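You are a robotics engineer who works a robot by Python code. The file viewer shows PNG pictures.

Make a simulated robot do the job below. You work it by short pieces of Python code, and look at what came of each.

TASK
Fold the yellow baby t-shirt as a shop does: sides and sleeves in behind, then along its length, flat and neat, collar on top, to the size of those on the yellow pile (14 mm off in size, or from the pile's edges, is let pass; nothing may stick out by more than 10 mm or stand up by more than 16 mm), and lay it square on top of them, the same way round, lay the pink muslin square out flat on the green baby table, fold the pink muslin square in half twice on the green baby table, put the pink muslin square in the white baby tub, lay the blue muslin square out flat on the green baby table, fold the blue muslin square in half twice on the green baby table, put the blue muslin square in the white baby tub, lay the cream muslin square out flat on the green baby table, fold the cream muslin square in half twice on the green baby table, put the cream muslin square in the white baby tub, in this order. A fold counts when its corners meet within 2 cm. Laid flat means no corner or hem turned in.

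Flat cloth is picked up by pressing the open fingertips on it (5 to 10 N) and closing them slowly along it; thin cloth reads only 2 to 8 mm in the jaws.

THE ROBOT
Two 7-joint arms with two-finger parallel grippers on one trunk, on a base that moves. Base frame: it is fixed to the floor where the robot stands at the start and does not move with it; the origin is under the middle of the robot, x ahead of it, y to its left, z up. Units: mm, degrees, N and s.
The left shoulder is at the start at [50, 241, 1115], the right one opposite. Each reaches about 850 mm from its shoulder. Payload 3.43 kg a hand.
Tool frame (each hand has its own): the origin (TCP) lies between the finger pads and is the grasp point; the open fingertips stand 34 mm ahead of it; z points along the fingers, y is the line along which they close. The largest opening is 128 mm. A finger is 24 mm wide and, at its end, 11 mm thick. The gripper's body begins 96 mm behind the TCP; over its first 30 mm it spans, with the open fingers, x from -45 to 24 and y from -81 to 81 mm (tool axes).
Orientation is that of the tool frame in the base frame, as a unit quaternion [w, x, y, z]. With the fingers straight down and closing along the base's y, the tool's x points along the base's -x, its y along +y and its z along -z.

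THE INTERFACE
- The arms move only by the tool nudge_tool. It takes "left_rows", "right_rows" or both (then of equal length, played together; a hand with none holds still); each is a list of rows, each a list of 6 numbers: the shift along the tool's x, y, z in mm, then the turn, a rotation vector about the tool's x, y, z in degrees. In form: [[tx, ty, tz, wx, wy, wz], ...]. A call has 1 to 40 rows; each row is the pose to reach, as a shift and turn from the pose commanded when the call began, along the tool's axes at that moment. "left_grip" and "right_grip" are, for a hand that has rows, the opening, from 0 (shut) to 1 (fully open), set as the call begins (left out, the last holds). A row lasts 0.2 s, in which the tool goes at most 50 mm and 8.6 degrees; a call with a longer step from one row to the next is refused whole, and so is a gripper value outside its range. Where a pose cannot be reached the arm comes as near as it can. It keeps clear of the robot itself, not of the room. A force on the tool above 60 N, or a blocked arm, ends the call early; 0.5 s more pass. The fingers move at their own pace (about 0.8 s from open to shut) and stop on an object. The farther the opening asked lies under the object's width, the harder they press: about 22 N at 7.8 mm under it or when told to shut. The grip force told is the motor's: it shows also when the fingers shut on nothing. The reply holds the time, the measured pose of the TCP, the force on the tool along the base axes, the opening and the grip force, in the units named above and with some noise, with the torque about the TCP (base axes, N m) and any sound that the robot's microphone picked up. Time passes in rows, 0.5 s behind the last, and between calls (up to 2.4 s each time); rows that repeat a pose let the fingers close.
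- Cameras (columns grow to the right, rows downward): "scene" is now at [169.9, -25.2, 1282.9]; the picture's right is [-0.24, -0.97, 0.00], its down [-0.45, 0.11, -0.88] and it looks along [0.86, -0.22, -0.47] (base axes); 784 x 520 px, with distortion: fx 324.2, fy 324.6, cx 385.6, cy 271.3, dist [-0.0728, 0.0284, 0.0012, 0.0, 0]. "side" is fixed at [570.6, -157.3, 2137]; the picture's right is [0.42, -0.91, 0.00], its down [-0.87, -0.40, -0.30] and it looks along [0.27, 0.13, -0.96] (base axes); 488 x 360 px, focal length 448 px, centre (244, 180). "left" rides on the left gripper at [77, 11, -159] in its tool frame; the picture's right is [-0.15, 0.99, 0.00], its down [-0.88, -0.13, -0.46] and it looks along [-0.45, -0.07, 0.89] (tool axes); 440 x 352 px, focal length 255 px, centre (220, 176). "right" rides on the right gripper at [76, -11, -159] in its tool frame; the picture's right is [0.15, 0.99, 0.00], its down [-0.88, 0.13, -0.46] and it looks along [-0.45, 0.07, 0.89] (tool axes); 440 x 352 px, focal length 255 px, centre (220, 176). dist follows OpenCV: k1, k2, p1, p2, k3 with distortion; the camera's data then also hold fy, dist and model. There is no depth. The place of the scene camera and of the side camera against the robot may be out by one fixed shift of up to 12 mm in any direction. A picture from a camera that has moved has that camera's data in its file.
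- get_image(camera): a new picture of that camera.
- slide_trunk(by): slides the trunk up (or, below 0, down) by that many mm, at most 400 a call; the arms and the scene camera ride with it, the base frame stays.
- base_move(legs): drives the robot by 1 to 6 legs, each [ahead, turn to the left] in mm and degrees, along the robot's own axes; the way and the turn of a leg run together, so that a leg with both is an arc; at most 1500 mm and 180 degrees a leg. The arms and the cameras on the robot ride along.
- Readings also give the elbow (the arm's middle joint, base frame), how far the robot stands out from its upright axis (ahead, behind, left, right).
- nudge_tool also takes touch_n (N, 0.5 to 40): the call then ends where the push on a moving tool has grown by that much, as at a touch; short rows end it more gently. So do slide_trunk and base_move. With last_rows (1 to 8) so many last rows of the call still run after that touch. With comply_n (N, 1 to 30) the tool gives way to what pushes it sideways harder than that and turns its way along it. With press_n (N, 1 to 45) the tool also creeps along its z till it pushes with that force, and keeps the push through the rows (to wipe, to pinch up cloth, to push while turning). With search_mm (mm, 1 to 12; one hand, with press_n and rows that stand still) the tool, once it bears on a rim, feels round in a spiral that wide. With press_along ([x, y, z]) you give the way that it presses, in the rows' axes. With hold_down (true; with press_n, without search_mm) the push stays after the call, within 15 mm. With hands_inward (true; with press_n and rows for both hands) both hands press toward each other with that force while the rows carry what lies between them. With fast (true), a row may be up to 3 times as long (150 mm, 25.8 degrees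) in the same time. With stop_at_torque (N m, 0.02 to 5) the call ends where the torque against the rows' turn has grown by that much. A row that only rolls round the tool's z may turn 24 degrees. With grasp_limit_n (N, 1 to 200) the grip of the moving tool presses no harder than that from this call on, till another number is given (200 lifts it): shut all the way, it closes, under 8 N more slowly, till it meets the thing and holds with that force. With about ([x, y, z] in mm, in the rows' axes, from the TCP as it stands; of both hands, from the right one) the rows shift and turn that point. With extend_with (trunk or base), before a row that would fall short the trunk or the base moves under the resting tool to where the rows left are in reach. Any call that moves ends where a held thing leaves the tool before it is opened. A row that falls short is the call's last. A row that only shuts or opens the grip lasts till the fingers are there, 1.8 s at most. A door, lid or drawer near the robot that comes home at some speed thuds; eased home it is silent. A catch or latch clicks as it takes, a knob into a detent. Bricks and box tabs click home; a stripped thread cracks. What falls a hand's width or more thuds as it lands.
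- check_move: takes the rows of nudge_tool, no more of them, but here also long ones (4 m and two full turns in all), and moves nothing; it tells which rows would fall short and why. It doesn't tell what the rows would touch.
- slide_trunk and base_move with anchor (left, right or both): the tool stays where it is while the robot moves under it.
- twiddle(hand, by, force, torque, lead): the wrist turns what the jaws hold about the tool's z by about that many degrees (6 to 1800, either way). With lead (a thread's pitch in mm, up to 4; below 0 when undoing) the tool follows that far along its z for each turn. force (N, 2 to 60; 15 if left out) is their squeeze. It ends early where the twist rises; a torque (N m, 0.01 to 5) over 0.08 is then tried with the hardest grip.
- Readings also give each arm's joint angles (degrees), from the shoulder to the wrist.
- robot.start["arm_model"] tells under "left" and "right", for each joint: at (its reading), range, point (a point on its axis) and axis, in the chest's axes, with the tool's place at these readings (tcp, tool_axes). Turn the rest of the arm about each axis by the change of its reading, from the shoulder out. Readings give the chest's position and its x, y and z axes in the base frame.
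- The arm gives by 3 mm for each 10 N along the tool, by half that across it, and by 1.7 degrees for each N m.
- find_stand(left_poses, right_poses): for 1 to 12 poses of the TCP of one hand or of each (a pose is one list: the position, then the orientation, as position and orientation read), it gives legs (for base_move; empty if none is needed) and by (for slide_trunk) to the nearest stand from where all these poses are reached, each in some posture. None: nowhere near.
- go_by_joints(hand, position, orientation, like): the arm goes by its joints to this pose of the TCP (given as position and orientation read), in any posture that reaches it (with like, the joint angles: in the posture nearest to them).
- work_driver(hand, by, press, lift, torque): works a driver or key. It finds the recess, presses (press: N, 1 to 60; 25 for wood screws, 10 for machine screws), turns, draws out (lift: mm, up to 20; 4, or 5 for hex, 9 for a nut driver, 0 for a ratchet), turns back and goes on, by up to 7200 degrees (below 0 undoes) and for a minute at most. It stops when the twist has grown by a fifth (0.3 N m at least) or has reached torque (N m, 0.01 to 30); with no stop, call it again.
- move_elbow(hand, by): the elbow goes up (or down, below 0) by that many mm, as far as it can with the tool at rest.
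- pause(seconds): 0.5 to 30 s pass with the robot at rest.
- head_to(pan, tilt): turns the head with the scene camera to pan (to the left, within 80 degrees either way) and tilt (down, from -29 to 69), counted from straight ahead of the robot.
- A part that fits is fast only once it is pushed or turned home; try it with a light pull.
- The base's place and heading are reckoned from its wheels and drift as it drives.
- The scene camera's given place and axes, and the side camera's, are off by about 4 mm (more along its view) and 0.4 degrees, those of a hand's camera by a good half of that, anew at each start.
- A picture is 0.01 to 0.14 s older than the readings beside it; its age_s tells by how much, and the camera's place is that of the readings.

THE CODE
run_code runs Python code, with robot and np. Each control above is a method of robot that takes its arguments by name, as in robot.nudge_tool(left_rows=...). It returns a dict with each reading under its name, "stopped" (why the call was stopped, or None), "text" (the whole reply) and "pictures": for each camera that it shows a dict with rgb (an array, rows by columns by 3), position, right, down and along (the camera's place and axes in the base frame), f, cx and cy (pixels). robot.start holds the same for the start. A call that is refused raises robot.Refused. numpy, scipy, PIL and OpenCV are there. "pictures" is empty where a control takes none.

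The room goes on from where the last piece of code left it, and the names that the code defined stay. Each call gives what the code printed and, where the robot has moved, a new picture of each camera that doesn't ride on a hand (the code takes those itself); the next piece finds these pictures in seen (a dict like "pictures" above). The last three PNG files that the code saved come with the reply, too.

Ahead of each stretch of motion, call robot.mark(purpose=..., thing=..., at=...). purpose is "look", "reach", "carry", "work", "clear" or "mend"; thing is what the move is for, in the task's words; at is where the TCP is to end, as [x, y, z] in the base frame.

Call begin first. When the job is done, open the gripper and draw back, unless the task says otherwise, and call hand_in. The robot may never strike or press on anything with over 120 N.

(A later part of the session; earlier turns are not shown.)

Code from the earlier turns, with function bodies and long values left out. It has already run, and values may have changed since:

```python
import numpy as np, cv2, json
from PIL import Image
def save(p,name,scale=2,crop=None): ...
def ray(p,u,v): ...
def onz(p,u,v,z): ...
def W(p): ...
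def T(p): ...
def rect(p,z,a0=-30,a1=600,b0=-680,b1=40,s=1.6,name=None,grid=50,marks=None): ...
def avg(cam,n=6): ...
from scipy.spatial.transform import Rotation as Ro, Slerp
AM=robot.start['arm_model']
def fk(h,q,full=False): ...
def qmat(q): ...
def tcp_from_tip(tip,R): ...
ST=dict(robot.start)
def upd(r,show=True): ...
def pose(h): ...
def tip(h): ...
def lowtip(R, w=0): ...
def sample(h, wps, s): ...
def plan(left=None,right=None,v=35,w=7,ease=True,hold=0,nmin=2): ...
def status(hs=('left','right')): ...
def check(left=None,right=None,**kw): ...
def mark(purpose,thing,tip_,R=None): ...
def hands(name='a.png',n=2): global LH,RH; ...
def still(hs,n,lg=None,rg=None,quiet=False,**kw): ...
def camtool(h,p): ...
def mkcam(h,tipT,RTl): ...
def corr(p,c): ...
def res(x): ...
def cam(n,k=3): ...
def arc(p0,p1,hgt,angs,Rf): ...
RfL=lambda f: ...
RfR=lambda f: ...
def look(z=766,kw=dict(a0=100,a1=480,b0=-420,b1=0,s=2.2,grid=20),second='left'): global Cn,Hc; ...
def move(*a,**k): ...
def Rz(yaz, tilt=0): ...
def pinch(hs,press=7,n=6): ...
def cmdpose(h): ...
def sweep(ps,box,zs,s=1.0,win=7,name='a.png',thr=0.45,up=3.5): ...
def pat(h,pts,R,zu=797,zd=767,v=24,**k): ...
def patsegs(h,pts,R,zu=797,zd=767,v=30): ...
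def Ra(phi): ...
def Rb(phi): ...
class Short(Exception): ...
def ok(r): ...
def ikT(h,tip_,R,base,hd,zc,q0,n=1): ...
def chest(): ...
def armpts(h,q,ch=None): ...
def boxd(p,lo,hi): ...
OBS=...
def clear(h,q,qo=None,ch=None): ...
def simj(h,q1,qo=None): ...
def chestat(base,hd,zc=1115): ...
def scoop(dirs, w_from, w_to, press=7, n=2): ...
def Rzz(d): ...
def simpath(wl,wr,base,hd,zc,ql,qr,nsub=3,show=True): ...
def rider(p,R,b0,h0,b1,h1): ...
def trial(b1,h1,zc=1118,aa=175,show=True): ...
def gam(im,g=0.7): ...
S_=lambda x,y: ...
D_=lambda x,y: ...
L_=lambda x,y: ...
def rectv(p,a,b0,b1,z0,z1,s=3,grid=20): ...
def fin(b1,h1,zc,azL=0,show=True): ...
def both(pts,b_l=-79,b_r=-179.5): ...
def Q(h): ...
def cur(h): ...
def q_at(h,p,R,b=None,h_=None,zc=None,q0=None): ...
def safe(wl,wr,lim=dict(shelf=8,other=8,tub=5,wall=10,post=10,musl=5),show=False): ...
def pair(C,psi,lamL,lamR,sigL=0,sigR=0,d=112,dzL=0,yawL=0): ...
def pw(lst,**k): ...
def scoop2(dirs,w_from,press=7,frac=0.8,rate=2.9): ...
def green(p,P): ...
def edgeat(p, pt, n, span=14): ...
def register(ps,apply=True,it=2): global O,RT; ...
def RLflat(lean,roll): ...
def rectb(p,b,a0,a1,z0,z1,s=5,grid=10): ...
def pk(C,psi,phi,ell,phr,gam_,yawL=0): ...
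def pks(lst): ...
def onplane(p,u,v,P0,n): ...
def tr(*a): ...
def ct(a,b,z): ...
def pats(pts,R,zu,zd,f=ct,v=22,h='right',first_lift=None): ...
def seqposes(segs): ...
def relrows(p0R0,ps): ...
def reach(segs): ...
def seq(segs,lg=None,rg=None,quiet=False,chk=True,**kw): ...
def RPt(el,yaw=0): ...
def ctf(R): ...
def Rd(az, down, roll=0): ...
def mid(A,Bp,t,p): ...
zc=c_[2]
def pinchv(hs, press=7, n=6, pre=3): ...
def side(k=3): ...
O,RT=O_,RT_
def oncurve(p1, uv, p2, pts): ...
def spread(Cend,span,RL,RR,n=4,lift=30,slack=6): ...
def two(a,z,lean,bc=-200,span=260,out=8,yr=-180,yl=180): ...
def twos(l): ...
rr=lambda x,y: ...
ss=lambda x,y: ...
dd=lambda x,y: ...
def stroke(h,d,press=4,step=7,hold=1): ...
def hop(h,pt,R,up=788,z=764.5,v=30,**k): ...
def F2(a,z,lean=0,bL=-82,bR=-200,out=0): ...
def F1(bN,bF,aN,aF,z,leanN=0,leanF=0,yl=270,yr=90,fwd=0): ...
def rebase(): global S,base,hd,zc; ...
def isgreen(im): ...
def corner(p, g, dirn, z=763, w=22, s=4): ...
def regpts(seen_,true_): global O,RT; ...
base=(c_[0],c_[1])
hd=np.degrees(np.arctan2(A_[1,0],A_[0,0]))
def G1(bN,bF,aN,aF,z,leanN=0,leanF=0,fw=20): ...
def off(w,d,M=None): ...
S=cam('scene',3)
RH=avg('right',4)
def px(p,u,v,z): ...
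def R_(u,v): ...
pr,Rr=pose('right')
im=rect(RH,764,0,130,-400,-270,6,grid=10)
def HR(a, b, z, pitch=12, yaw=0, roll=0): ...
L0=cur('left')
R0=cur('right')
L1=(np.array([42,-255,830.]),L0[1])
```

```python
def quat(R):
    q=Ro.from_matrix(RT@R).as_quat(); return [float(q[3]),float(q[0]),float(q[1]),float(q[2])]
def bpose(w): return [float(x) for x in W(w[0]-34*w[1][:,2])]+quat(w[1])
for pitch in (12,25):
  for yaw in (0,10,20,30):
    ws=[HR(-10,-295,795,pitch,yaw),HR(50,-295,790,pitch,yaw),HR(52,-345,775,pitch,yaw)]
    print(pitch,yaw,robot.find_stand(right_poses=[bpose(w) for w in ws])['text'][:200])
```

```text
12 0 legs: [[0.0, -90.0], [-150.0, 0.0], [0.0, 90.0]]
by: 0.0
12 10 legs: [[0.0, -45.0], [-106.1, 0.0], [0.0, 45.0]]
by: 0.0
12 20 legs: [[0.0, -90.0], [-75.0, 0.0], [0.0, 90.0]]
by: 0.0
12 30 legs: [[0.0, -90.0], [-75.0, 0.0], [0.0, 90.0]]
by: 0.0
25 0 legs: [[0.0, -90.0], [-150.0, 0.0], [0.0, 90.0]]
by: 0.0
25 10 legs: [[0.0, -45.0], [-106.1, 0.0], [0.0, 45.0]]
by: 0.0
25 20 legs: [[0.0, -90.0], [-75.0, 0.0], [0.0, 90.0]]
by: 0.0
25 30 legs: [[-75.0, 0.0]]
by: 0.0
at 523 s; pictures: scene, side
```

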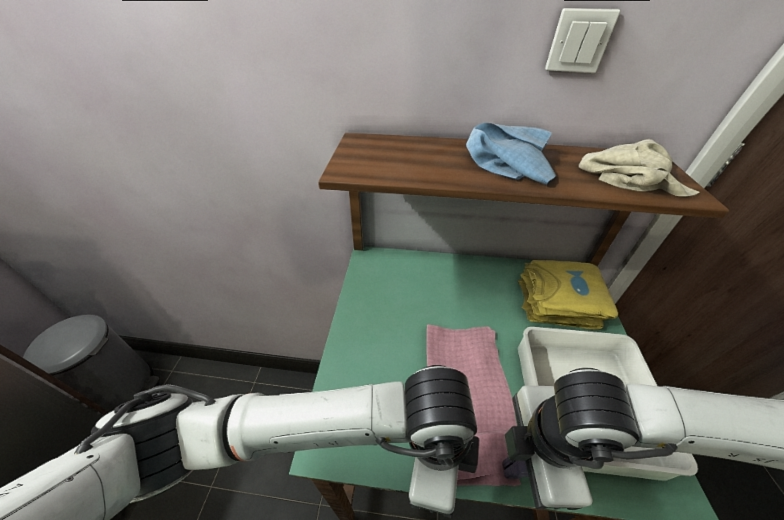

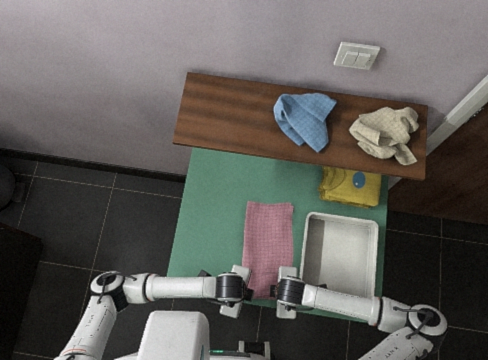

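```python
for pitch in (15,30,40,50,60):
  o=[]
  for yaw in (-15,0,15,30,45,60):
    r=[]
    for w in (HR(50,-295,785,pitch,yaw),HR(52,-350,772,pitch,yaw)):
        t=robot.find_stand(right_poses=[bpose(w)]); r.append('ok' if not t['legs'] and abs(t['by'])<1 else ('T%d'%t['by'] if not t['legs'] else 'x'))
    o.append((yaw,*r))
  print(pitch,o)
print(robot.check_move(right_rows=relrows(pose('right'),[(w[0]-34*w[1][:,2],w[1]) for w in [HR(40,-350,800,80),HR(40,-350,800,60),HR(40,-350,800,45),HR(52,-350,775,30)]]))['text'])
print({k:v for k,v in ST.items() if 'stand' in k or 'torque' in k})
```

```text
15 [(-15, 'x', 'x'), (0, 'x', 'x'), (15, 'x', 'ok'), (30, 'ok', 'ok'), (45, 'ok', 'ok'), (60, 'ok', 'ok')]
30 [(-15, 'x', 'x'), (0, 'x', 'x'), (15, 'x', 'ok'), (30, 'ok', 'ok'), (45, 'ok', 'ok'), (60, 'ok', 'ok')]
40 [(-15, 'x', 'x'), (0, 'x', 'x'), (15, 'x', 'ok'), (30, 'ok', 'ok'), (45, 'ok', 'ok'), (60, 'ok', 'ok')]
50 [(-15, 'x', 'x'), (0, 'x', 'ok'), (15, 'x', 'ok'), (30, 'ok', 'ok'), (45, 'ok', 'ok'), (60, 'ok', 'ok')]
60 [(-15, 'x', 'x'), (0, 'x', 'ok'), (15, 'ok', 'ok'), (30, 'ok', 'ok'), (45, 'ok', 'ok'), (60, 'ok', 'ok')]
right hand would fall short: row 2, 3, 4 (row 2: joint 4, 7 at its end (1 is at the shoulder); short by 10.0 mm and 16.0 degrees; no clear posture reaches the last pose from here; it does with the base -100.0 mm ahead and 0.0 to the left; it does with the tool turned by [2.0, 12.0, 9.0] degrees about the base axes; with extend_with the robot looks for a place from which the rows are in reach)
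{'left_ft_torque': [-0.07, -0.03, 0.08], 'right_ft_torque': [0.1, 0.12, 0.1], 'stands out': [350.0, 280.0, 300.0, 540.0]}
at 523 s; pictures: scene, side
```

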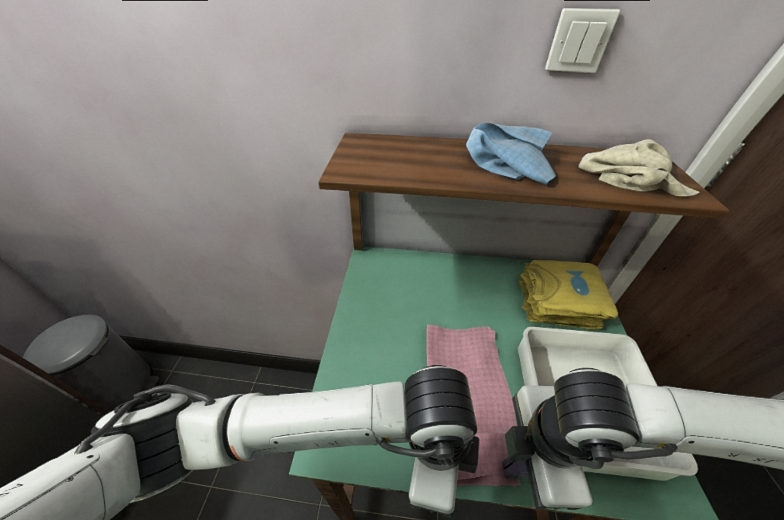

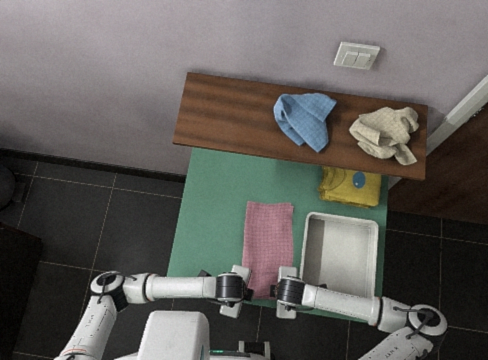

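```python
def sols(h,w,n=24,base_=None,hd_=None,zc_=None):
    b_=base_ or base; h_=hd if hd_ is None else hd_; z_=zc_ or zc
    rg=np.array(AM[h]['range']); rs=np.random.RandomState(1); out=[]
    for i in range(n):
        e,c,q=ikT(h,w[0],w[1],b_,h_,z_,rs.uniform(rg[:,0]+5,rg[:,1]-5))
        if e<1 and not any(np.abs(q-o[1]).max()<15 for o in out): out.append((c,q))
    return sorted(out,key=lambda o:o[0])
def fkT(h,q):
    c,A=chest(); P,R,pts=fk(h,q,True); R=A@R; return A@P+c+34*R[:,2],R,pts@A.T+c
PRE=HR(5,-330,805,15,32)
for c,q in sols('right',PRE): print(round(c,2),q.round(),fkT('right',q)[2][3].round(),fkT('right',q)[2][5].round())
print()
END=(np.array([315,-340,772.]),Rb(10)@Ra(15)@Rz(-180,0)); print(END[1][:,2])
for c,q in sols('right',END): print(round(c,2),q.round(),fkT('right',q)[2][3].round(),fkT('right',q)[2][5].round())
print(ST['right_elbow'] if 'right_elbow' in ST else [k for k in ST]); print(fkT('right',Q('right'))[2].round())
```

```text
0.29 [-11.  67. -85. 121. -99. -63.  33.] [-178. -697. 1066.] [-216. -468.  875.]
0.37 [ -38.   62.  -53.  121. -108.  -50.   36.] [-242. -693. 1072.] [-216. -468.  875.]
0.46 [ -23.   66.  -72.  121.   78.   58. -146.] [-202. -697. 1069.] [-216. -468.  875.]
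0.47 [  -4.   67.  -93.  121.   83.   66. -148.] [-164. -695. 1064.] [-216. -468.  875.]
0.49 [ -40.   61.  -50.  121.   71.   49. -143.] [-249. -692. 1073.] [-216. -468.  875.]
0.52 [ -53.   53.  -33.  121. -119.  -39.   43.] [-302. -675. 1076.] [-216. -468.  875.]
0.55 [ 143.  118.  125.  121. -107.  -51.   36.] [-238. -694. 1072.] [-216. -468.  875.]
0.6 [ -60.   45.  -22.  121.   47.   31. -127.] [-344. -651. 1076.] [-216. -468.  875.]
0.62 [-65.  31. -10. 121.  13.  23. -98.] [-399. -599. 1074.] [-216. -468.  875.]
0.63 [ 147.  116.  121.  121.   75.   53. -145.] [-228. -695. 1071.] [-216. -468.  875.]
0.68 [-64.  -6.  13. 121. -65.  43. -32.] [-453. -419. 1053.] [-216. -468.  875.]
0.79 [-65.  -4.  11. 121. 118. -40. 146.] [-454. -433. 1055.] [-216. -468.  875.]

[ 0.2  0.3 -1. ]
0.14 [ 55.  43. -68.  82.  71. -66. -51.] [  37. -595. 1073.] [ 269. -410. 1029.]
0.33 [  86.   42. -118.   82.   96.  -42.  -47.] [  79. -586. 1180.] [ 269. -410. 1029.]
0.33 [  63.   45.  -81.   82. -103.   60.  131.] [  48. -599. 1100.] [ 270. -410. 1029.]
0.37 [ 28.  13.  -8.  82.  28. -96. -76.] [ -14. -467.  948.] [ 269. -410. 1029.]
0.45 [  34.   28.  -29.   82. -133.   86.  117.] [   1. -537.  984.] [ 270. -410. 1029.]
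0.8 [101. -21. 145.  82.  91.  48.  31.] [  97. -289. 1244.] [ 270. -410. 1029.]
0.89 [ 37. -21.  37.  82. 161.  99.  67.] [  -5. -297.  981.] [ 270. -410. 1029.]
[724.0, -527.0, 1086.0]
[[-189. -355. 1205.]
 [-182. -419. 1205.]
 [-133. -491. 1173.]
 [  -6. -645. 1086.]
 [  19. -554. 1061.]
 [  38. -353. 1032.]
 [  41. -352.  977.]]
at 523 s; pictures: none, as the robot has not moved
```

```python
def jpath(h,q0,q1,n=12,qo=None):
    for t in np.linspace(0,1,n+1):
        q=np.array(q0)*(1-t)+np.array(q1)*t; p,R,pts=fkT(h,q); c=clear(h,q,qo)
        print(round(t,2),p.round(),R[:,2].round(2),'wr',pts[5].round(),{k:int(c[k]) for k in ('tub','table','shelf','other')})
qPRE=np.array([-11,67,-85,121,-99,-63,33.])
UP=(np.array([40,-380,870.]),R0[1]); e,c,qUP=ikT('right',*UP,base,hd,zc,Q('right')); print(e,qUP.round())
jpath('right',qUP,qPRE)
def FR(a,b,z,lean,out=15): return (np.array([a,b,z],float),Rb(lean)@Ra(out)@Rz(-180,0))
def FL(a,b,z,lean,out=7): return (np.array([a,b,z],float),Rb(lean)@Ra(-out)@Rz(352,0))
import builtins
def simfrom(wl,wr,ql,qr,**k): return simpath(wl,wr,base,hd,zc,ql,qr,**k)
wl=[FL(42,-255,830,0)]*3+[FL(40,-240,810,0),FL(90,-238,835,0),FL(160,-236,850,0),FL(240,-234,830,5),FL(300,-232,790,10),FL(315,-232,772,10)]
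wr=[PRE,HR(52,-295,790,15,30),HR(55,-348,780,15,20),FR(62,-348,805,70,20),FR(110,-346,830,55,20),FR(175,-344,842,40,18),FR(250,-342,820,22),FR(305,-340,785,12),FR(315,-340,772,10)]
simfrom(wl,wr,Q('left'),qPRE)
```

```text
2.875094827328139 [  67.   65.  -84.  144. -110.   89.  170.]
0.0 [  41. -380.  869.] [ 0.  0. -1.] wr [  31. -380. 1139.] {'tub': 43, 'table': 106, 'shelf': 247, 'other': 73}
0.08 [  14. -330.  846.] [-0.1  0.2 -1. ] wr [  31. -383. 1111.] {'tub': 59, 'table': 82, 'shelf': 255, 'other': 43}
0.17 [  -9. -285.  834.] [-0.1  0.4 -0.9] wr [  27. -387. 1081.] {'tub': 111, 'table': 68, 'shelf': 269, 'other': 22}
0.25 [ -26. -244.  831.] [-0.2  0.6 -0.8] wr [  20. -392. 1052.] {'tub': 100, 'table': 64, 'shelf': 280, 'other': 4}
0.33 [ -35. -211.  833.] [-0.2  0.7 -0.7] wr [   8. -398. 1023.] {'tub': 71, 'table': 68, 'shelf': 293, 'other': -10}
0.42 [ -35. -187.  838.] [-0.1  0.8 -0.6] wr [  -8. -404.  995.] {'tub': 54, 'table': 75, 'shelf': 312, 'other': -11}
0.5 [ -29. -174.  842.] [-0.   0.9 -0.5] wr [ -28. -412.  969.] {'tub': 47, 'table': 72, 'shelf': 327, 'other': -3}
0.58 [ -18. -172.  843.] [ 0.1  0.9 -0.4] wr [ -52. -420.  945.] {'tub': 38, 'table': 63, 'shelf': 343, 'other': 12}
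0.67 [  -5. -183.  840.] [ 0.3  0.9 -0.3] wr [ -79. -429.  923.] {'tub': 34, 'table': 52, 'shelf': 355, 'other': 28}
0.75 [   7. -205.  834.] [ 0.4  0.9 -0.3] wr [-109. -438.  905.] {'tub': 46, 'table': 49, 'shelf': 370, 'other': 22}
0.83 [  14. -238.  825.] [ 0.6  0.8 -0.2] wr [-143. -448.  891.] {'tub': 70, 'table': 40, 'shelf': 382, 'other': 18}
0.92 [  14. -282.  815.] [ 0.7  0.7 -0.2] wr [-178. -459.  881.] {'tub': 104, 'table': 32, 'shelf': 388, 'other': 41}
1.0 [   6. -332.  807.] [ 0.8  0.5 -0.2] wr [-215. -470.  876.] {'tub': 63, 'table': 26, 'shelf': 400, 'other': 80}
0 0.0 e 0.0 0.0 [  56    1  -81  103 -122   97  172] [-14  66 -82 121 -99 -62  33] [241, 282, 66, 24, 443, 448, 308, 56]
0 1.0 e 0.0 0.0 [  56    1  -81  103 -122   97  172] [-10  58 -77 119 -91 -55  27] [241, 282, 84, 9, 443, 448, 303, 27]
1 1.0 e 0.0 0.0 [  56    1  -81  103 -122   97  172] [-14  59 -75 116 -90 -65  30] [241, 282, 31, 0, 443, 448, 283, 73]
2 1.0 e 0.0 0.0 [  56    4  -85  105 -122   93  172] [-13  64 -75 126 -82 -62  31] [247, 290, 33, 23, 445, 449, 274, 84]
3 1.0 e 0.0 0.0 [  71    4  -91   98 -108   84  169] [ -2  73 -66 140 -42 -52  15] [193, 236, 35, 49, 395, 402, 225, 84]
4 1.0 e 0.0 0.0 [ 81   2 -96  83 -96  76 158] [ 15  70 -53 138  14 -53 -13] [122, 166, 37, 64, 325, 335, 164, 83]
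5 1.0 e 0.0 0.0 [  78   -3  -93   66 -102   74  146] [ 48  59 -68 114  54 -62 -31] [65, 110, 38, 48, 257, 272, 101, 68]
6 1.0 e 0.0 0.0 [  73   -9  -92   48 -107   68  135] [ 56  47 -71  89  70 -64 -46] [45, 88, 40, 16, 208, 229, 77, 63]
7 1.0 e 0.0 0.0 [  71  -14  -92   37 -106   65  129] [ 56  44 -71  82  72 -64 -50] [32, 72, 39, 3, 193, 214, 71, 63]
{'shelf': 32.0, 'musl': 72.0, 'tub': 31.0, 'table': 0.0, 'wall': 193.0, 'post': 214.0, 'pile': 71.0, 'other': 27.0}
at 523 s; pictures: none, as the robot has not moved
```

```python
Rs=Rb(-1)@Rz(-170,0)
mark('mend','pink muslin square',(48,-344,764),Rs)
p=tip('right')
seq([dict(right=[(p+[1,0,7],R0[1]),(np.array([64,-355,770.]),Rs),(np.array([66,-356,764.]),Rs)],v=20)],rg=0,quiet=True)
stroke('right',(-18,11),press=4)
RH=avg('right',3); im=rect(RH,764,0,130,-400,-270,6,grid=10); Image.fromarray(im).save('a.png')
```

```text
t 525.9
right tip [  50.9 -346.1  761.9] z [-0.01, -0.01, -1.0] w 0.0 gf 17.8 F [ 1.1 -1.6  3.5] q [53.0, 53.0, -88.0, 128.0, -125.0, 82.0, 164.0] el [   4. -637. 1084.]
at 526 s; pictures: scene, side, a.png
```

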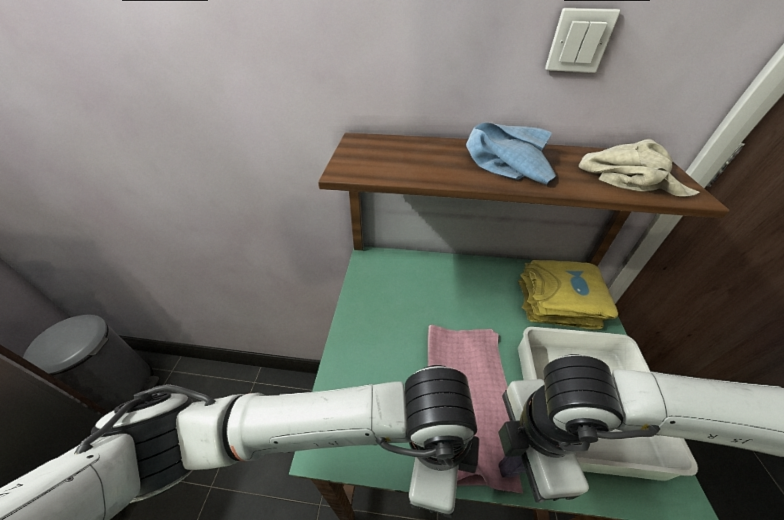

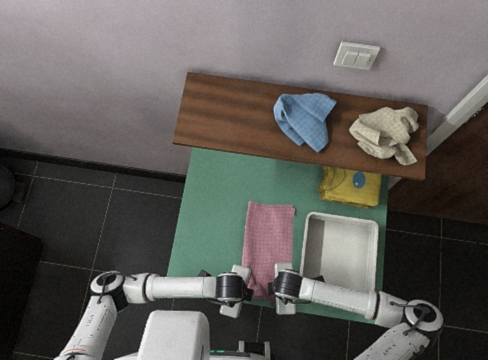

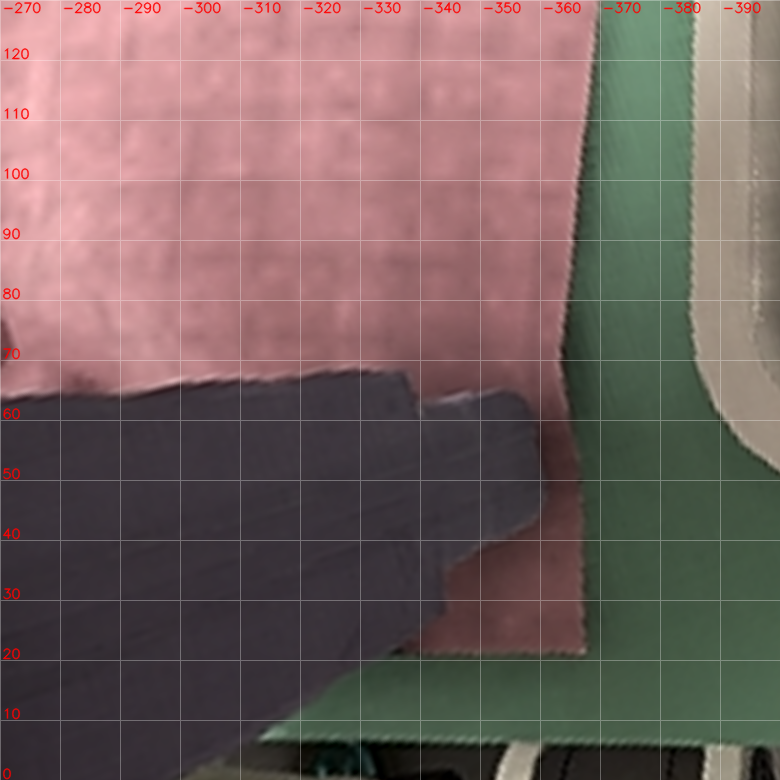

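```python
S=cam('scene',4); SD=side(4)
im1=rect(SD,765,-10,360,-410,-180,2.6,grid=20); im2=rect(S,765,-10,360,-410,-180,2.6,grid=20)
Image.fromarray(np.hstack([im1,im2])).save('b.png'); hands('a.png',2); save(S,'s.png',8,(410,305,530,365))
```

```text
at 526 s; pictures: b.png, a.png, s.png
```

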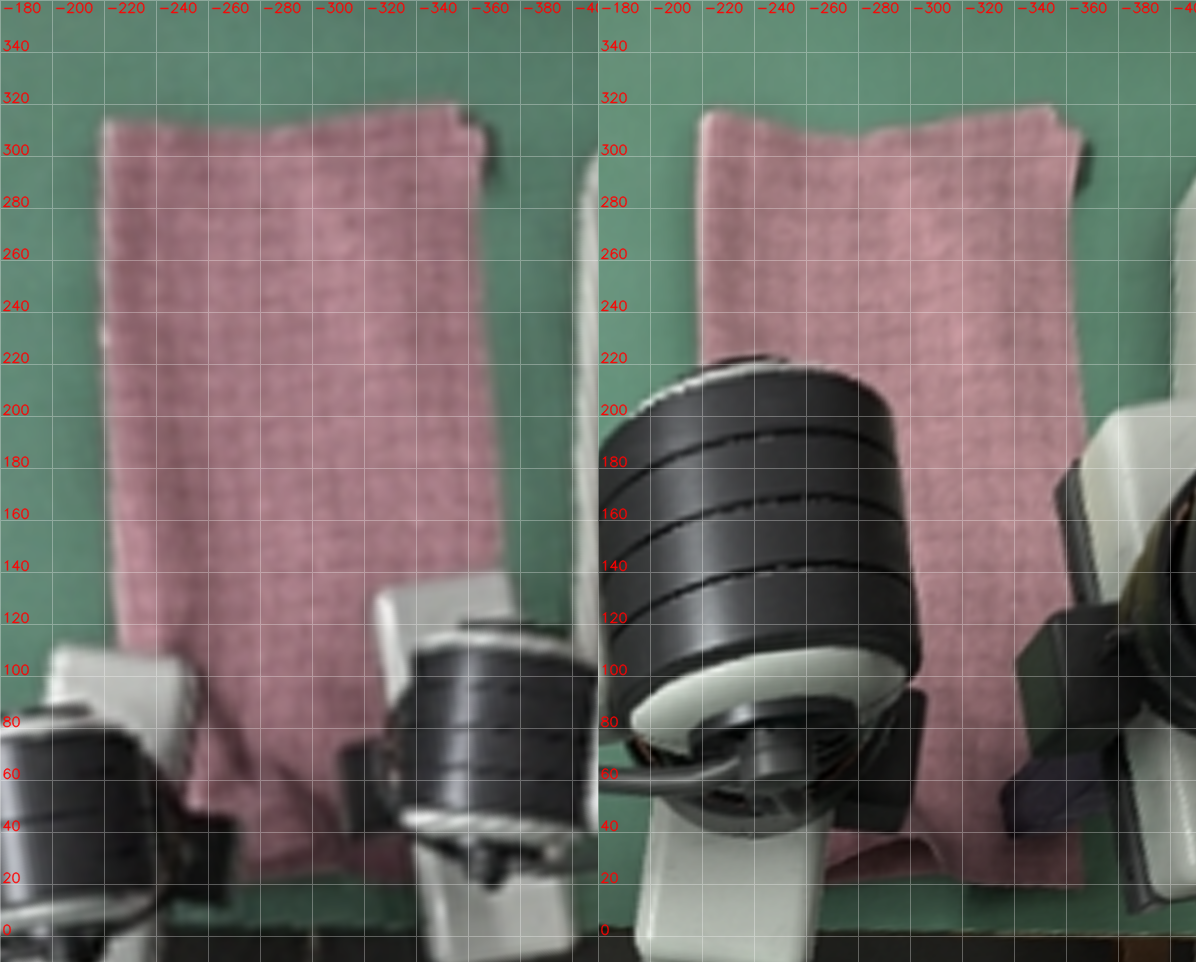

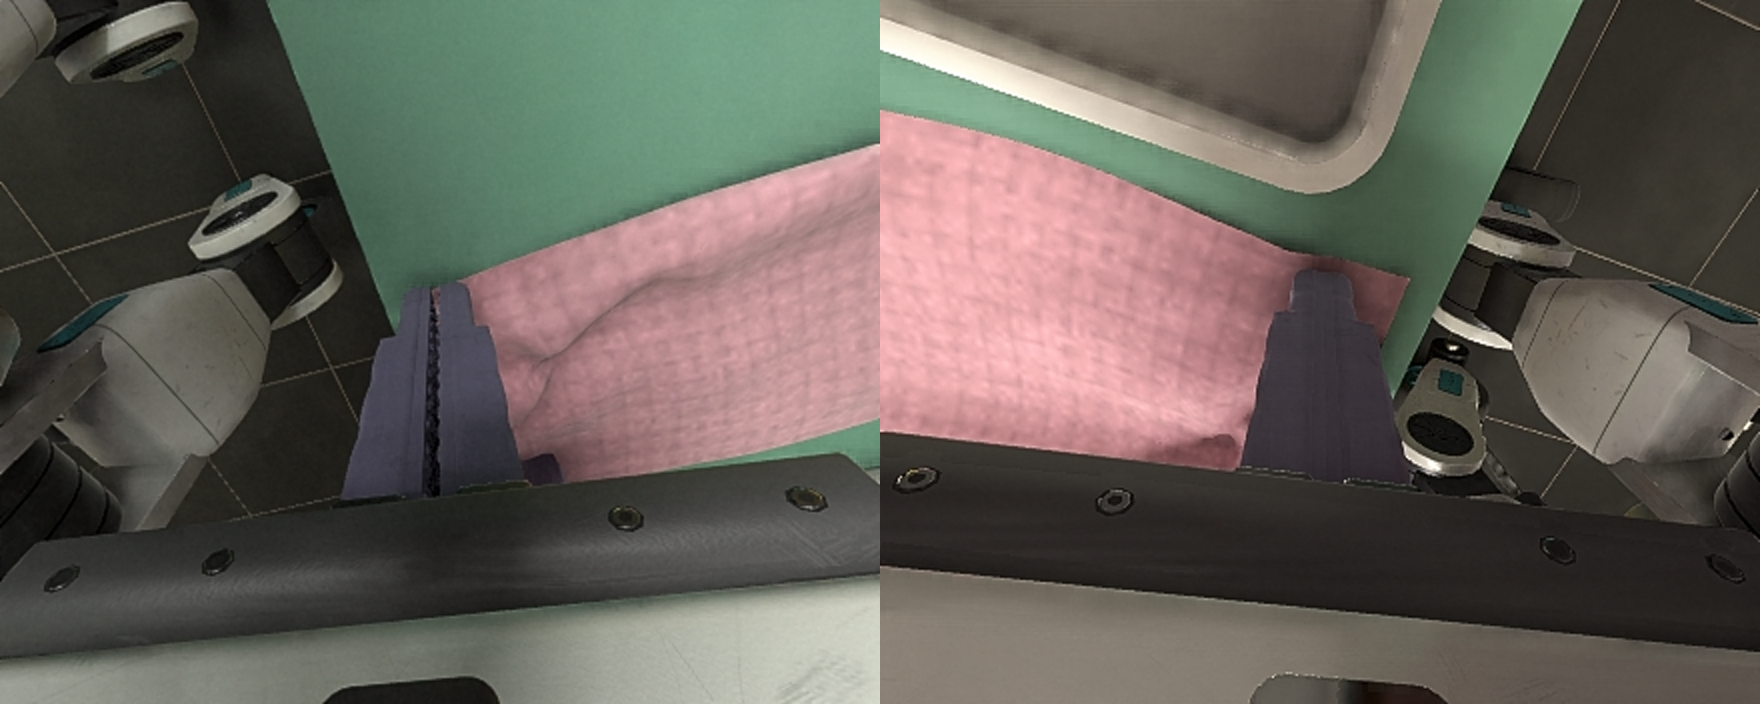

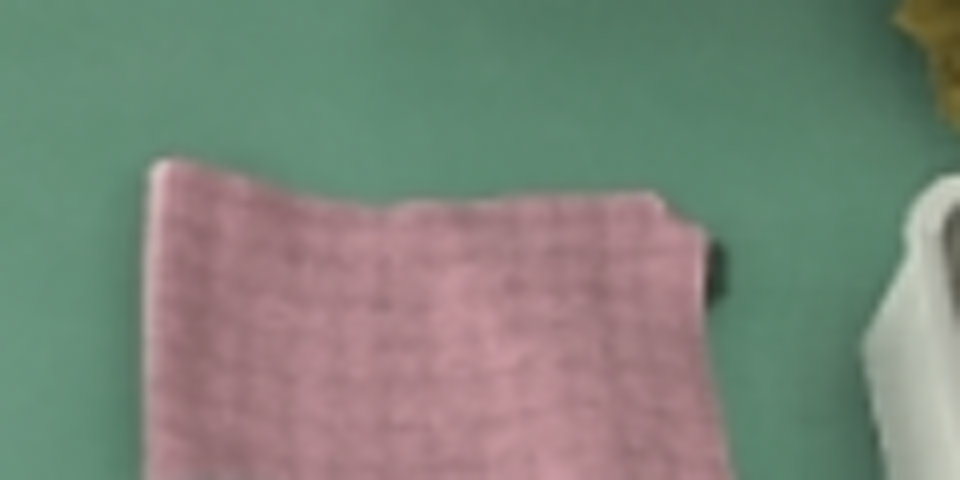

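```python
def jmin(h,q0,q1,n=14):
    w={}; 
    for t in np.linspace(0,1,n+1):
        q=np.array(q0)*(1-t)+np.array(q1)*t; c=clear(h,q)
        for k in ('tub','table','shelf','other'): w[k]=min(w.get(k,999),int(c[k]))
    return w
for up,Ru in [((30,-420,880),Ra(15)@Rz(-160,0)),((10,-440,880),Ra(25)@Rz(-160,0)),((0,-400,850),Ra(30)@Rz(-165,0)),((-10,-370,830),Ra(45)@Rz(-170,0)),((-10,-340,830),Ra(50)@Rz(-175,0))]:
    e,c,qU=ikT('right',np.array(up,float),Ru,base,hd,zc,Q('right'))
    for pre in [HR(5,-330,805,15,32),HR(-5,-345,810,15,40),HR(-15,-380,830,20,40)]:
        e2,c2,qP=ikT('right',*pre,base,hd,zc,qPRE)
        print(up,round(e,1),qU.round(),pre[0],round(e2,1),qP.round(),jmin('right',qU,qP))
```

```text
(30, -420, 880) 0.0 [ 17.  95. -36. 143. -94.  62. 125.] [   5. -330.  805.] 0.0 [-14.  66. -82. 121. -99. -62.  33.] {'tub': 28, 'table': 23, 'shelf': 249, 'other': 37}
(30, -420, 880) 0.0 [ 17.  95. -36. 143. -94.  62. 125.] [  -5. -345.  810.] 0.0 [ -11.   74.  -84.  120. -108.  -58.   43.] {'tub': 29, 'table': 23, 'shelf': 248, 'other': 58}
(30, -420, 880) 0.0 [ 17.  95. -36. 143. -94.  62. 125.] [ -15. -380.  830.] 0.0 [ -13.   84.  -85.  127. -106.  -58.   44.] {'tub': 33, 'table': 37, 'shelf': 249, 'other': 64}
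(10, -440, 880) 0.0 [ 25. 110. -57. 140. -75.  42.  98.] [   5. -330.  805.] 0.0 [-14.  66. -82. 121. -99. -62.  33.] {'tub': 11, 'table': 16, 'shelf': 267, 'other': 68}
(10, -440, 880) 0.0 [ 25. 110. -57. 140. -75.  42.  98.] [  -5. -345.  810.] 0.0 [ -11.   74.  -84.  120. -108.  -58.   43.] {'tub': 1, 'table': 12, 'shelf': 267, 'other': 93}
(10, -440, 880) 0.0 [ 25. 110. -57. 140. -75.  42.  98.] [ -15. -380.  830.] 0.0 [ -13.   84.  -85.  127. -106.  -58.   44.] {'tub': 1, 'table': 27, 'shelf': 269, 'other': 113}
(0, -400, 850) 0.0 [ 11. 104. -52. 140. -82.  33. 107.] [   5. -330.  805.] 0.0 [-14.  66. -82. 121. -99. -62.  33.] {'tub': 23, 'table': 18, 'shelf': 282, 'other': 65}
(0, -400, 850) 0.0 [ 11. 104. -52. 140. -82.  33. 107.] [  -5. -345.  810.] 0.0 [ -11.   74.  -84.  120. -108.  -58.   43.] {'tub': 14, 'table': 14, 'shelf': 282, 'other': 88}
(0, -400, 850) 0.0 [ 11. 104. -52. 140. -82.  33. 107.] [ -15. -380.  830.] 0.0 [ -13.   84.  -85.  127. -106.  -58.   44.] {'tub': 17, 'table': 27, 'shelf': 282, 'other': 104}
(-10, -370, 830) 0.0 [  6.  98. -59. 131. -49.  24.  72.] [   5. -330.  805.] 0.0 [-14.  66. -82. 121. -99. -62.  33.] {'tub': 22, 'table': 0, 'shelf': 305, 'other': 77}
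(-10, -370, 830) 0.0 [  6.  98. -59. 131. -49.  24.  72.] [  -5. -345.  810.] 0.0 [ -11.   74.  -84.  120. -108.  -58.   43.] {'tub': 6, 'table': 0, 'shelf': 305, 'other': 96}
(-10, -370, 830) 0.0 [  6.  98. -59. 131. -49.  24.  72.] [ -15. -380.  830.] 0.0 [ -13.   84.  -85.  127. -106.  -58.   44.] {'tub': 17, 'table': 0, 'shelf': 305, 'other': 110}
(-10, -340, 830) 0.0 [  6.  93. -59. 130. -47.  24.  74.] [   5. -330.  805.] 0.0 [-14.  66. -82. 121. -99. -62.  33.] {'tub': 29, 'table': 0, 'shelf': 305, 'other': 73}
(-10, -340, 830) 0.0 [  6.  93. -59. 130. -47.  24.  74.] [  -5. -345.  810.] 0.0 [ -11.   74.  -84.  120. -108.  -58.   43.] {'tub': 21, 'table': 0, 'shelf': 305, 'other': 88}
(-10, -340, 830) 0.0 [  6.  93. -59. 130. -47.  24.  74.] [ -15. -380.  830.] 0.0 [ -13.   84.  -85.  127. -106.  -58.   44.] {'tub': 20, 'table': 0, 'shelf': 305, 'other': 88}
at 526 s; pictures: none, as the robot has not moved
```

```python
Rn=cur('right'); L0=cur('left')
e,c,qU=ikT('right',np.array([10,-400,865.]),Ra(25)@Rz(-163,0),base,hd,zc,Q('right'))
e2,c2,qP=ikT('right',*HR(5,-330,810,15,32),base,hd,zc,qPRE)
for t in np.linspace(0,1,7):
    p,R,pts=fkT('right',qU*(1-t)+qP*t); z=R[:,2]; az=np.degrees(np.arctan2(z[1],z[0])); pit=np.degrees(np.arcsin(-z[2]))
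    roll=np.degrees(Ro.from_matrix(HR(0,0,0,pit,az)[1].T@R).as_rotvec()[2]); print(p.round(),round(az),round(pit),round(roll),(qU*(1-t)+qP*t).round())
def tryp(wr,**k):
    N,t=reach([dict(right=wr,**k)]); print(N,t[:400])
wr=[off(Rn,(0,0,18)),(np.array([25,-350,830.]),Ra(22)@Rz(-165,0))]+[fkT('right',qU*(1-t)+qP*t)[:2] for t in (.33,.5,.67,.83,1)]
tryp(wr); simfrom([L0]*(len(wr)+1),[Rn]+wr,Q('left'),Q('right'))
```

```text
[  10. -400.  865.] 90 65 73 [ 17. 101. -48. 142. -89.  43. 118.]
[  25. -349.  848.] 81 51 57 [ 12.  96. -54. 139. -91.  26. 104.]
[  38. -314.  837.] 73 40 44 [  7.  90. -60. 136. -93.   8.  89.]
[  45. -297.  828.] 64 30 33 [  1.  84. -65. 132. -94.  -9.  75.]
[  43. -296.  820.] 54 23 22 [ -4.  78. -71. 129. -96. -27.  61.]
[  30. -308.  813.] 43 18 11 [ -9.  73. -76. 125. -98. -44.  47.]
[   5. -330.  810.] 32 15 0 [-14.  67. -82. 122. -99. -62.  33.]
19 every row is in reach
0 0.0 e 0.0 0.0 [  48    5  -85  103 -131   92  169] [  39   52  -73  128 -128   90  159] [247, 284, 36, 0, 432, 460, 235, 28]
0 1.0 e 0.0 0.0 [  48    5  -85  103 -131   92  169] [  44   53  -75  130 -125   90  161] [243, 282, 36, 1, 432, 460, 240, 32]
1 1.0 e 0.0 0.0 [  48    5  -85  103 -131   92  169] [   9   76  -38  140 -110   65  136] [259, 298, 36, 1, 457, 460, 270, 86]
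2 1.0 e 0.0 0.0 [  48    5  -85  103 -131   92  169] [  6  90 -59 136 -93   8  90] [272, 312, 63, 1, 457, 460, 277, 54]
3 1.0 e 0.0 0.0 [  48    5  -85  103 -131   92  169] [  3  84 -67 132 -94 -10  75] [272, 312, 41, 1, 457, 460, 287, 54]
4 1.0 e 0.0 0.0 [  48    5  -85  103 -131   92  169] [ -2  78 -73 129 -96 -28  60] [272, 312, 57, 1, 457, 460, 304, 57]
5 1.0 e 0.0 0.0 [  48    5  -85  103 -131   92  169] [ -7  73 -78 125 -97 -44  47] [272, 312, 77, 1, 457, 460, 306, 60]
6 1.0 e 0.0 0.0 [  48    5  -85  103 -131   92  169] [-14  67 -82 122 -99 -62  33] [272, 312, 66, 1, 457, 460, 306, 79]
{'shelf': 243.0, 'musl': 282.0, 'tub': 36.0, 'table': 0.0, 'wall': 432.0, 'post': 460.0, 'pile': 235.0, 'other': 28.0}
at 526 s; pictures: scene, side
```

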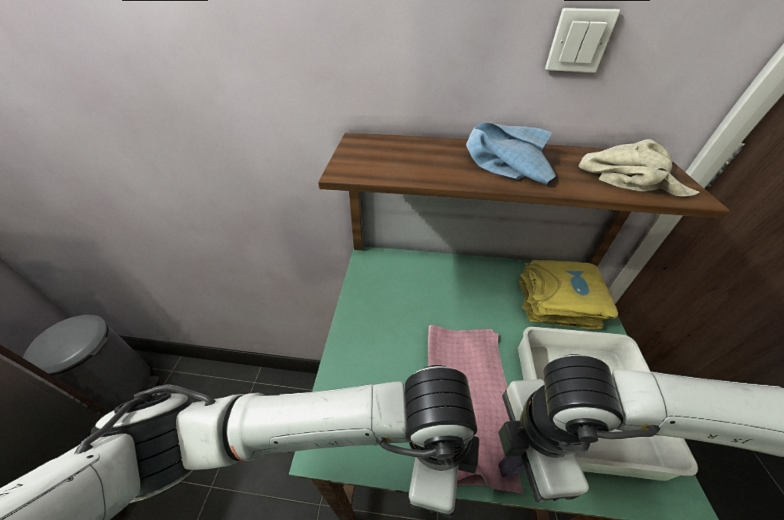

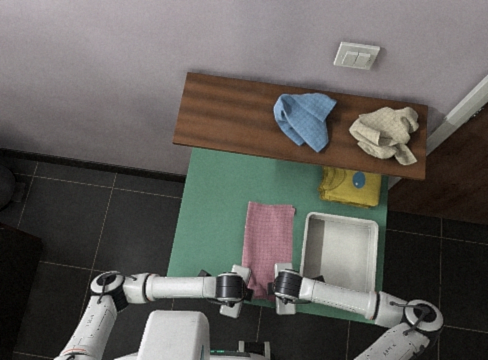

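```python
RL1=Ra(-7)@Rz(346,0)
wr=[off(Rn,(0,0,18)),(np.array([25,-350,830.]),Ra(22)@Rz(-165,0))]+[fkT('right',qU*(1-t)+qP*t)[:2] for t in (.33,.5,.67,.83)]+[HR(2,-330,806,14,32)]
wr[2]=off(wr[2],(-12,-12,0)); wr[3]=off(wr[3],(-20,-20,0)); wr[4]=off(wr[4],(-22,-22,0)); wr[5]=off(wr[5],(-16,-14,0))
wl=[L0,L0,off(L0,(0,0,3)),mid(L0,(0,RL1),.25,(30,-242,782)),mid(L0,(0,RL1),.5,(33,-245,799)),mid(L0,(0,RL1),.75,(37,-249,815)),(np.array([41,-253,828.]),RL1)]
safe(wl,wr,show=True)
mark('reach','pink muslin square',wr[-1][0],wr[-1][1])
seq([dict(left=wl,right=wr,v=32,w=7)])
hands('a.png',2); S=cam('scene',3); save(S,'s.png',5,(390,400,600,520))
```

```text
0 0.0 e 0.0 0.0 [  48    5  -85  103 -131   92  169] [  40   52  -74  128 -128   89  159] [247, 284, 36, 0, 432, 460, 235, 28]
0 1.0 e 0.0 0.0 [  48    5  -85  103 -131   92  169] [  44   53  -75  131 -125   90  161] [243, 282, 36, 1, 432, 460, 240, 32]
1 1.0 e 0.0 0.0 [  48    5  -85  103 -131   92  169] [   9   76  -38  140 -110   65  136] [259, 298, 36, 1, 457, 460, 270, 86]
2 1.0 e 0.0 0.0 [  49    5  -85  103 -130   92  169] [  3  94 -59 136 -67   5  63] [271, 312, 64, 4, 457, 460, 288, 64]
3 1.0 e 0.0 0.0 [  52    4  -86  104 -127   92  170] [   1   89  -70  132 -110  -15   88] [264, 308, 58, 18, 455, 460, 307, 72]
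4 1.0 e 0.0 0.0 [  57    3  -88  104 -123   91  171] [  -4   82  -76  128 -104  -33   67] [256, 299, 69, 35, 452, 452, 309, 59]
5 1.0 e 0.0 0.0 [  62    2  -89  104 -118   90  171] [  -8   75  -80  125 -101  -48   50] [248, 289, 67, 30, 447, 443, 309, 57]
6 1.0 e 0.0 0.0 [  66    2  -90  104 -114   88  171] [ -14   66  -82  120 -101  -63   34] [241, 282, 67, 25, 443, 435, 310, 61]
{'shelf': 241.0, 'musl': 282.0, 'tub': 36.0, 'table': 0.0, 'wall': 432.0, 'post': 435.0, 'pile': 235.0, 'other': 28.0}
t 531.3 rows 19
left tip [  39.9 -253.2  828.1] z [-0.01, -0.12, -0.99] w 1.6 gf 22.0 F [0.3 0.4 0.2] q [49.0, -0.0, -76.0, 104.0, -128.0, 103.0, 162.0] el [   3.   64. 1006.]
right tip [   0.9 -329.5  806.3] z [0.82, 0.51, -0.25] w 0.0 gf 17.5 F [ 0.6 -2.9 -1.3] q [-55.0, 51.0, -31.0, 120.0, -123.0, -38.0, 46.0] el [-311. -670. 1076.]
at 531 s; pictures: scene, side, a.png, s.png
```

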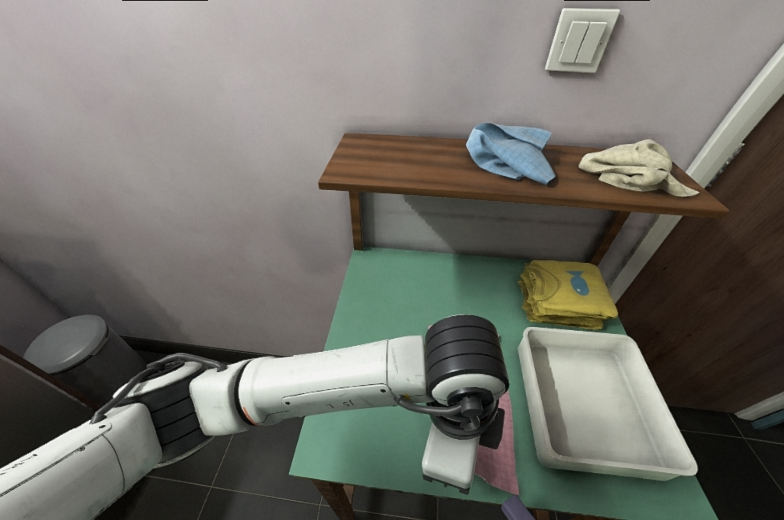

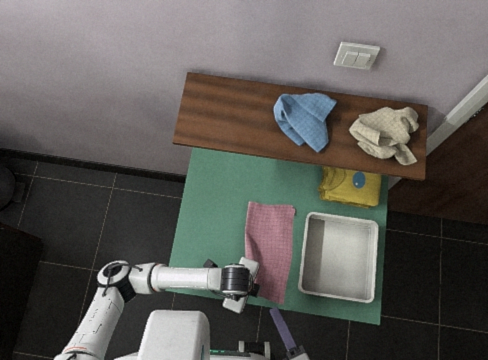

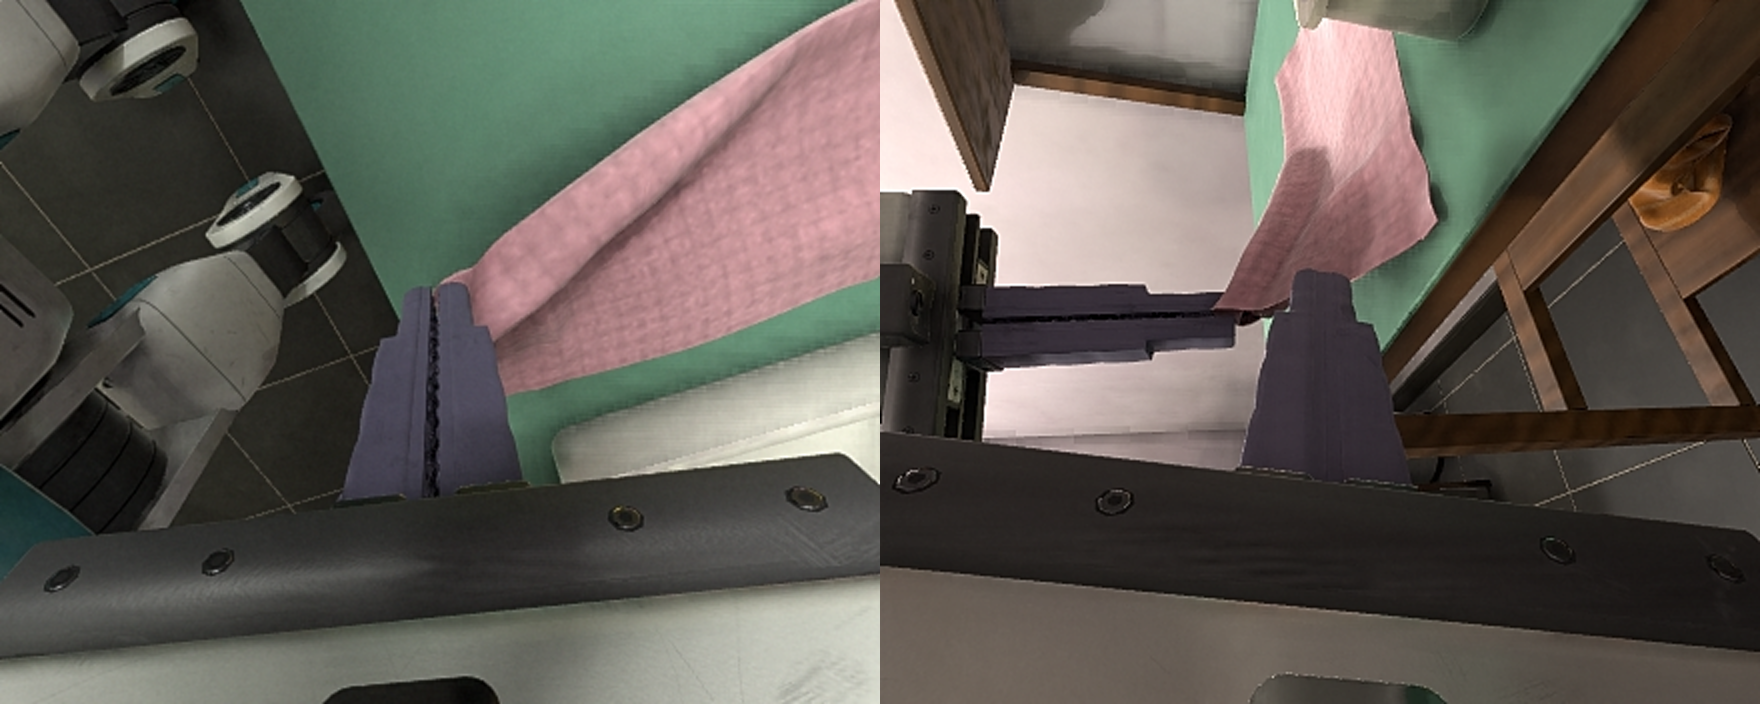

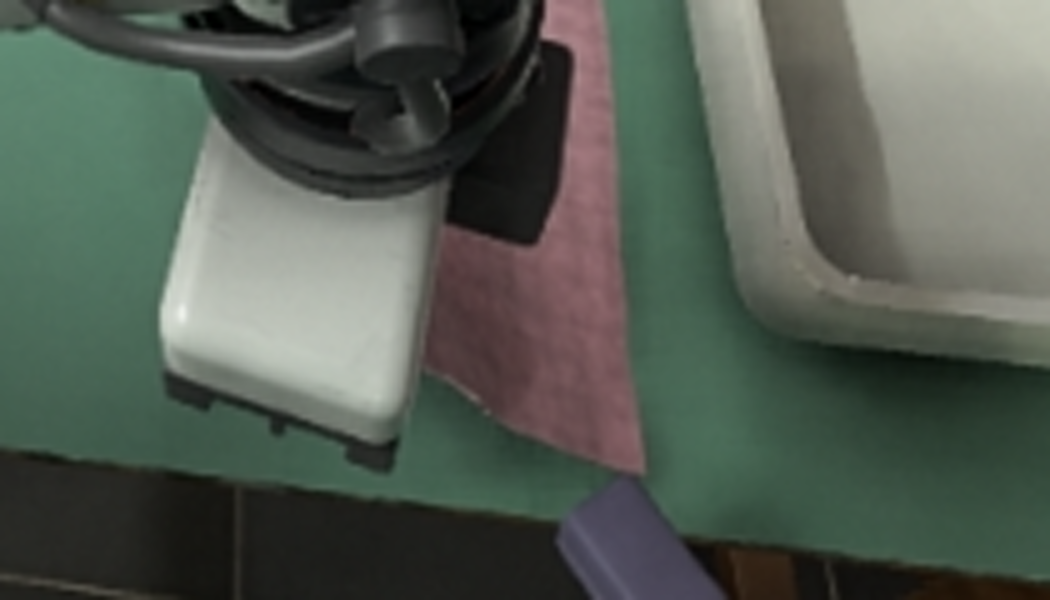

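```python
RH=avg('right',5); S=cam('scene',4); SD=side(4)
im=cv2.resize(RH['rgb'][40:190,150:300],None,fx=7,fy=7,interpolation=cv2.INTER_CUBIC); Image.fromarray(im).save('a.png')
save(S,'s.png',10,(465,445,535,505)); save(SD,'b.png',10,(235,255,305,315))
```

```text
at 531 s; pictures: a.png, s.png, b.png
```

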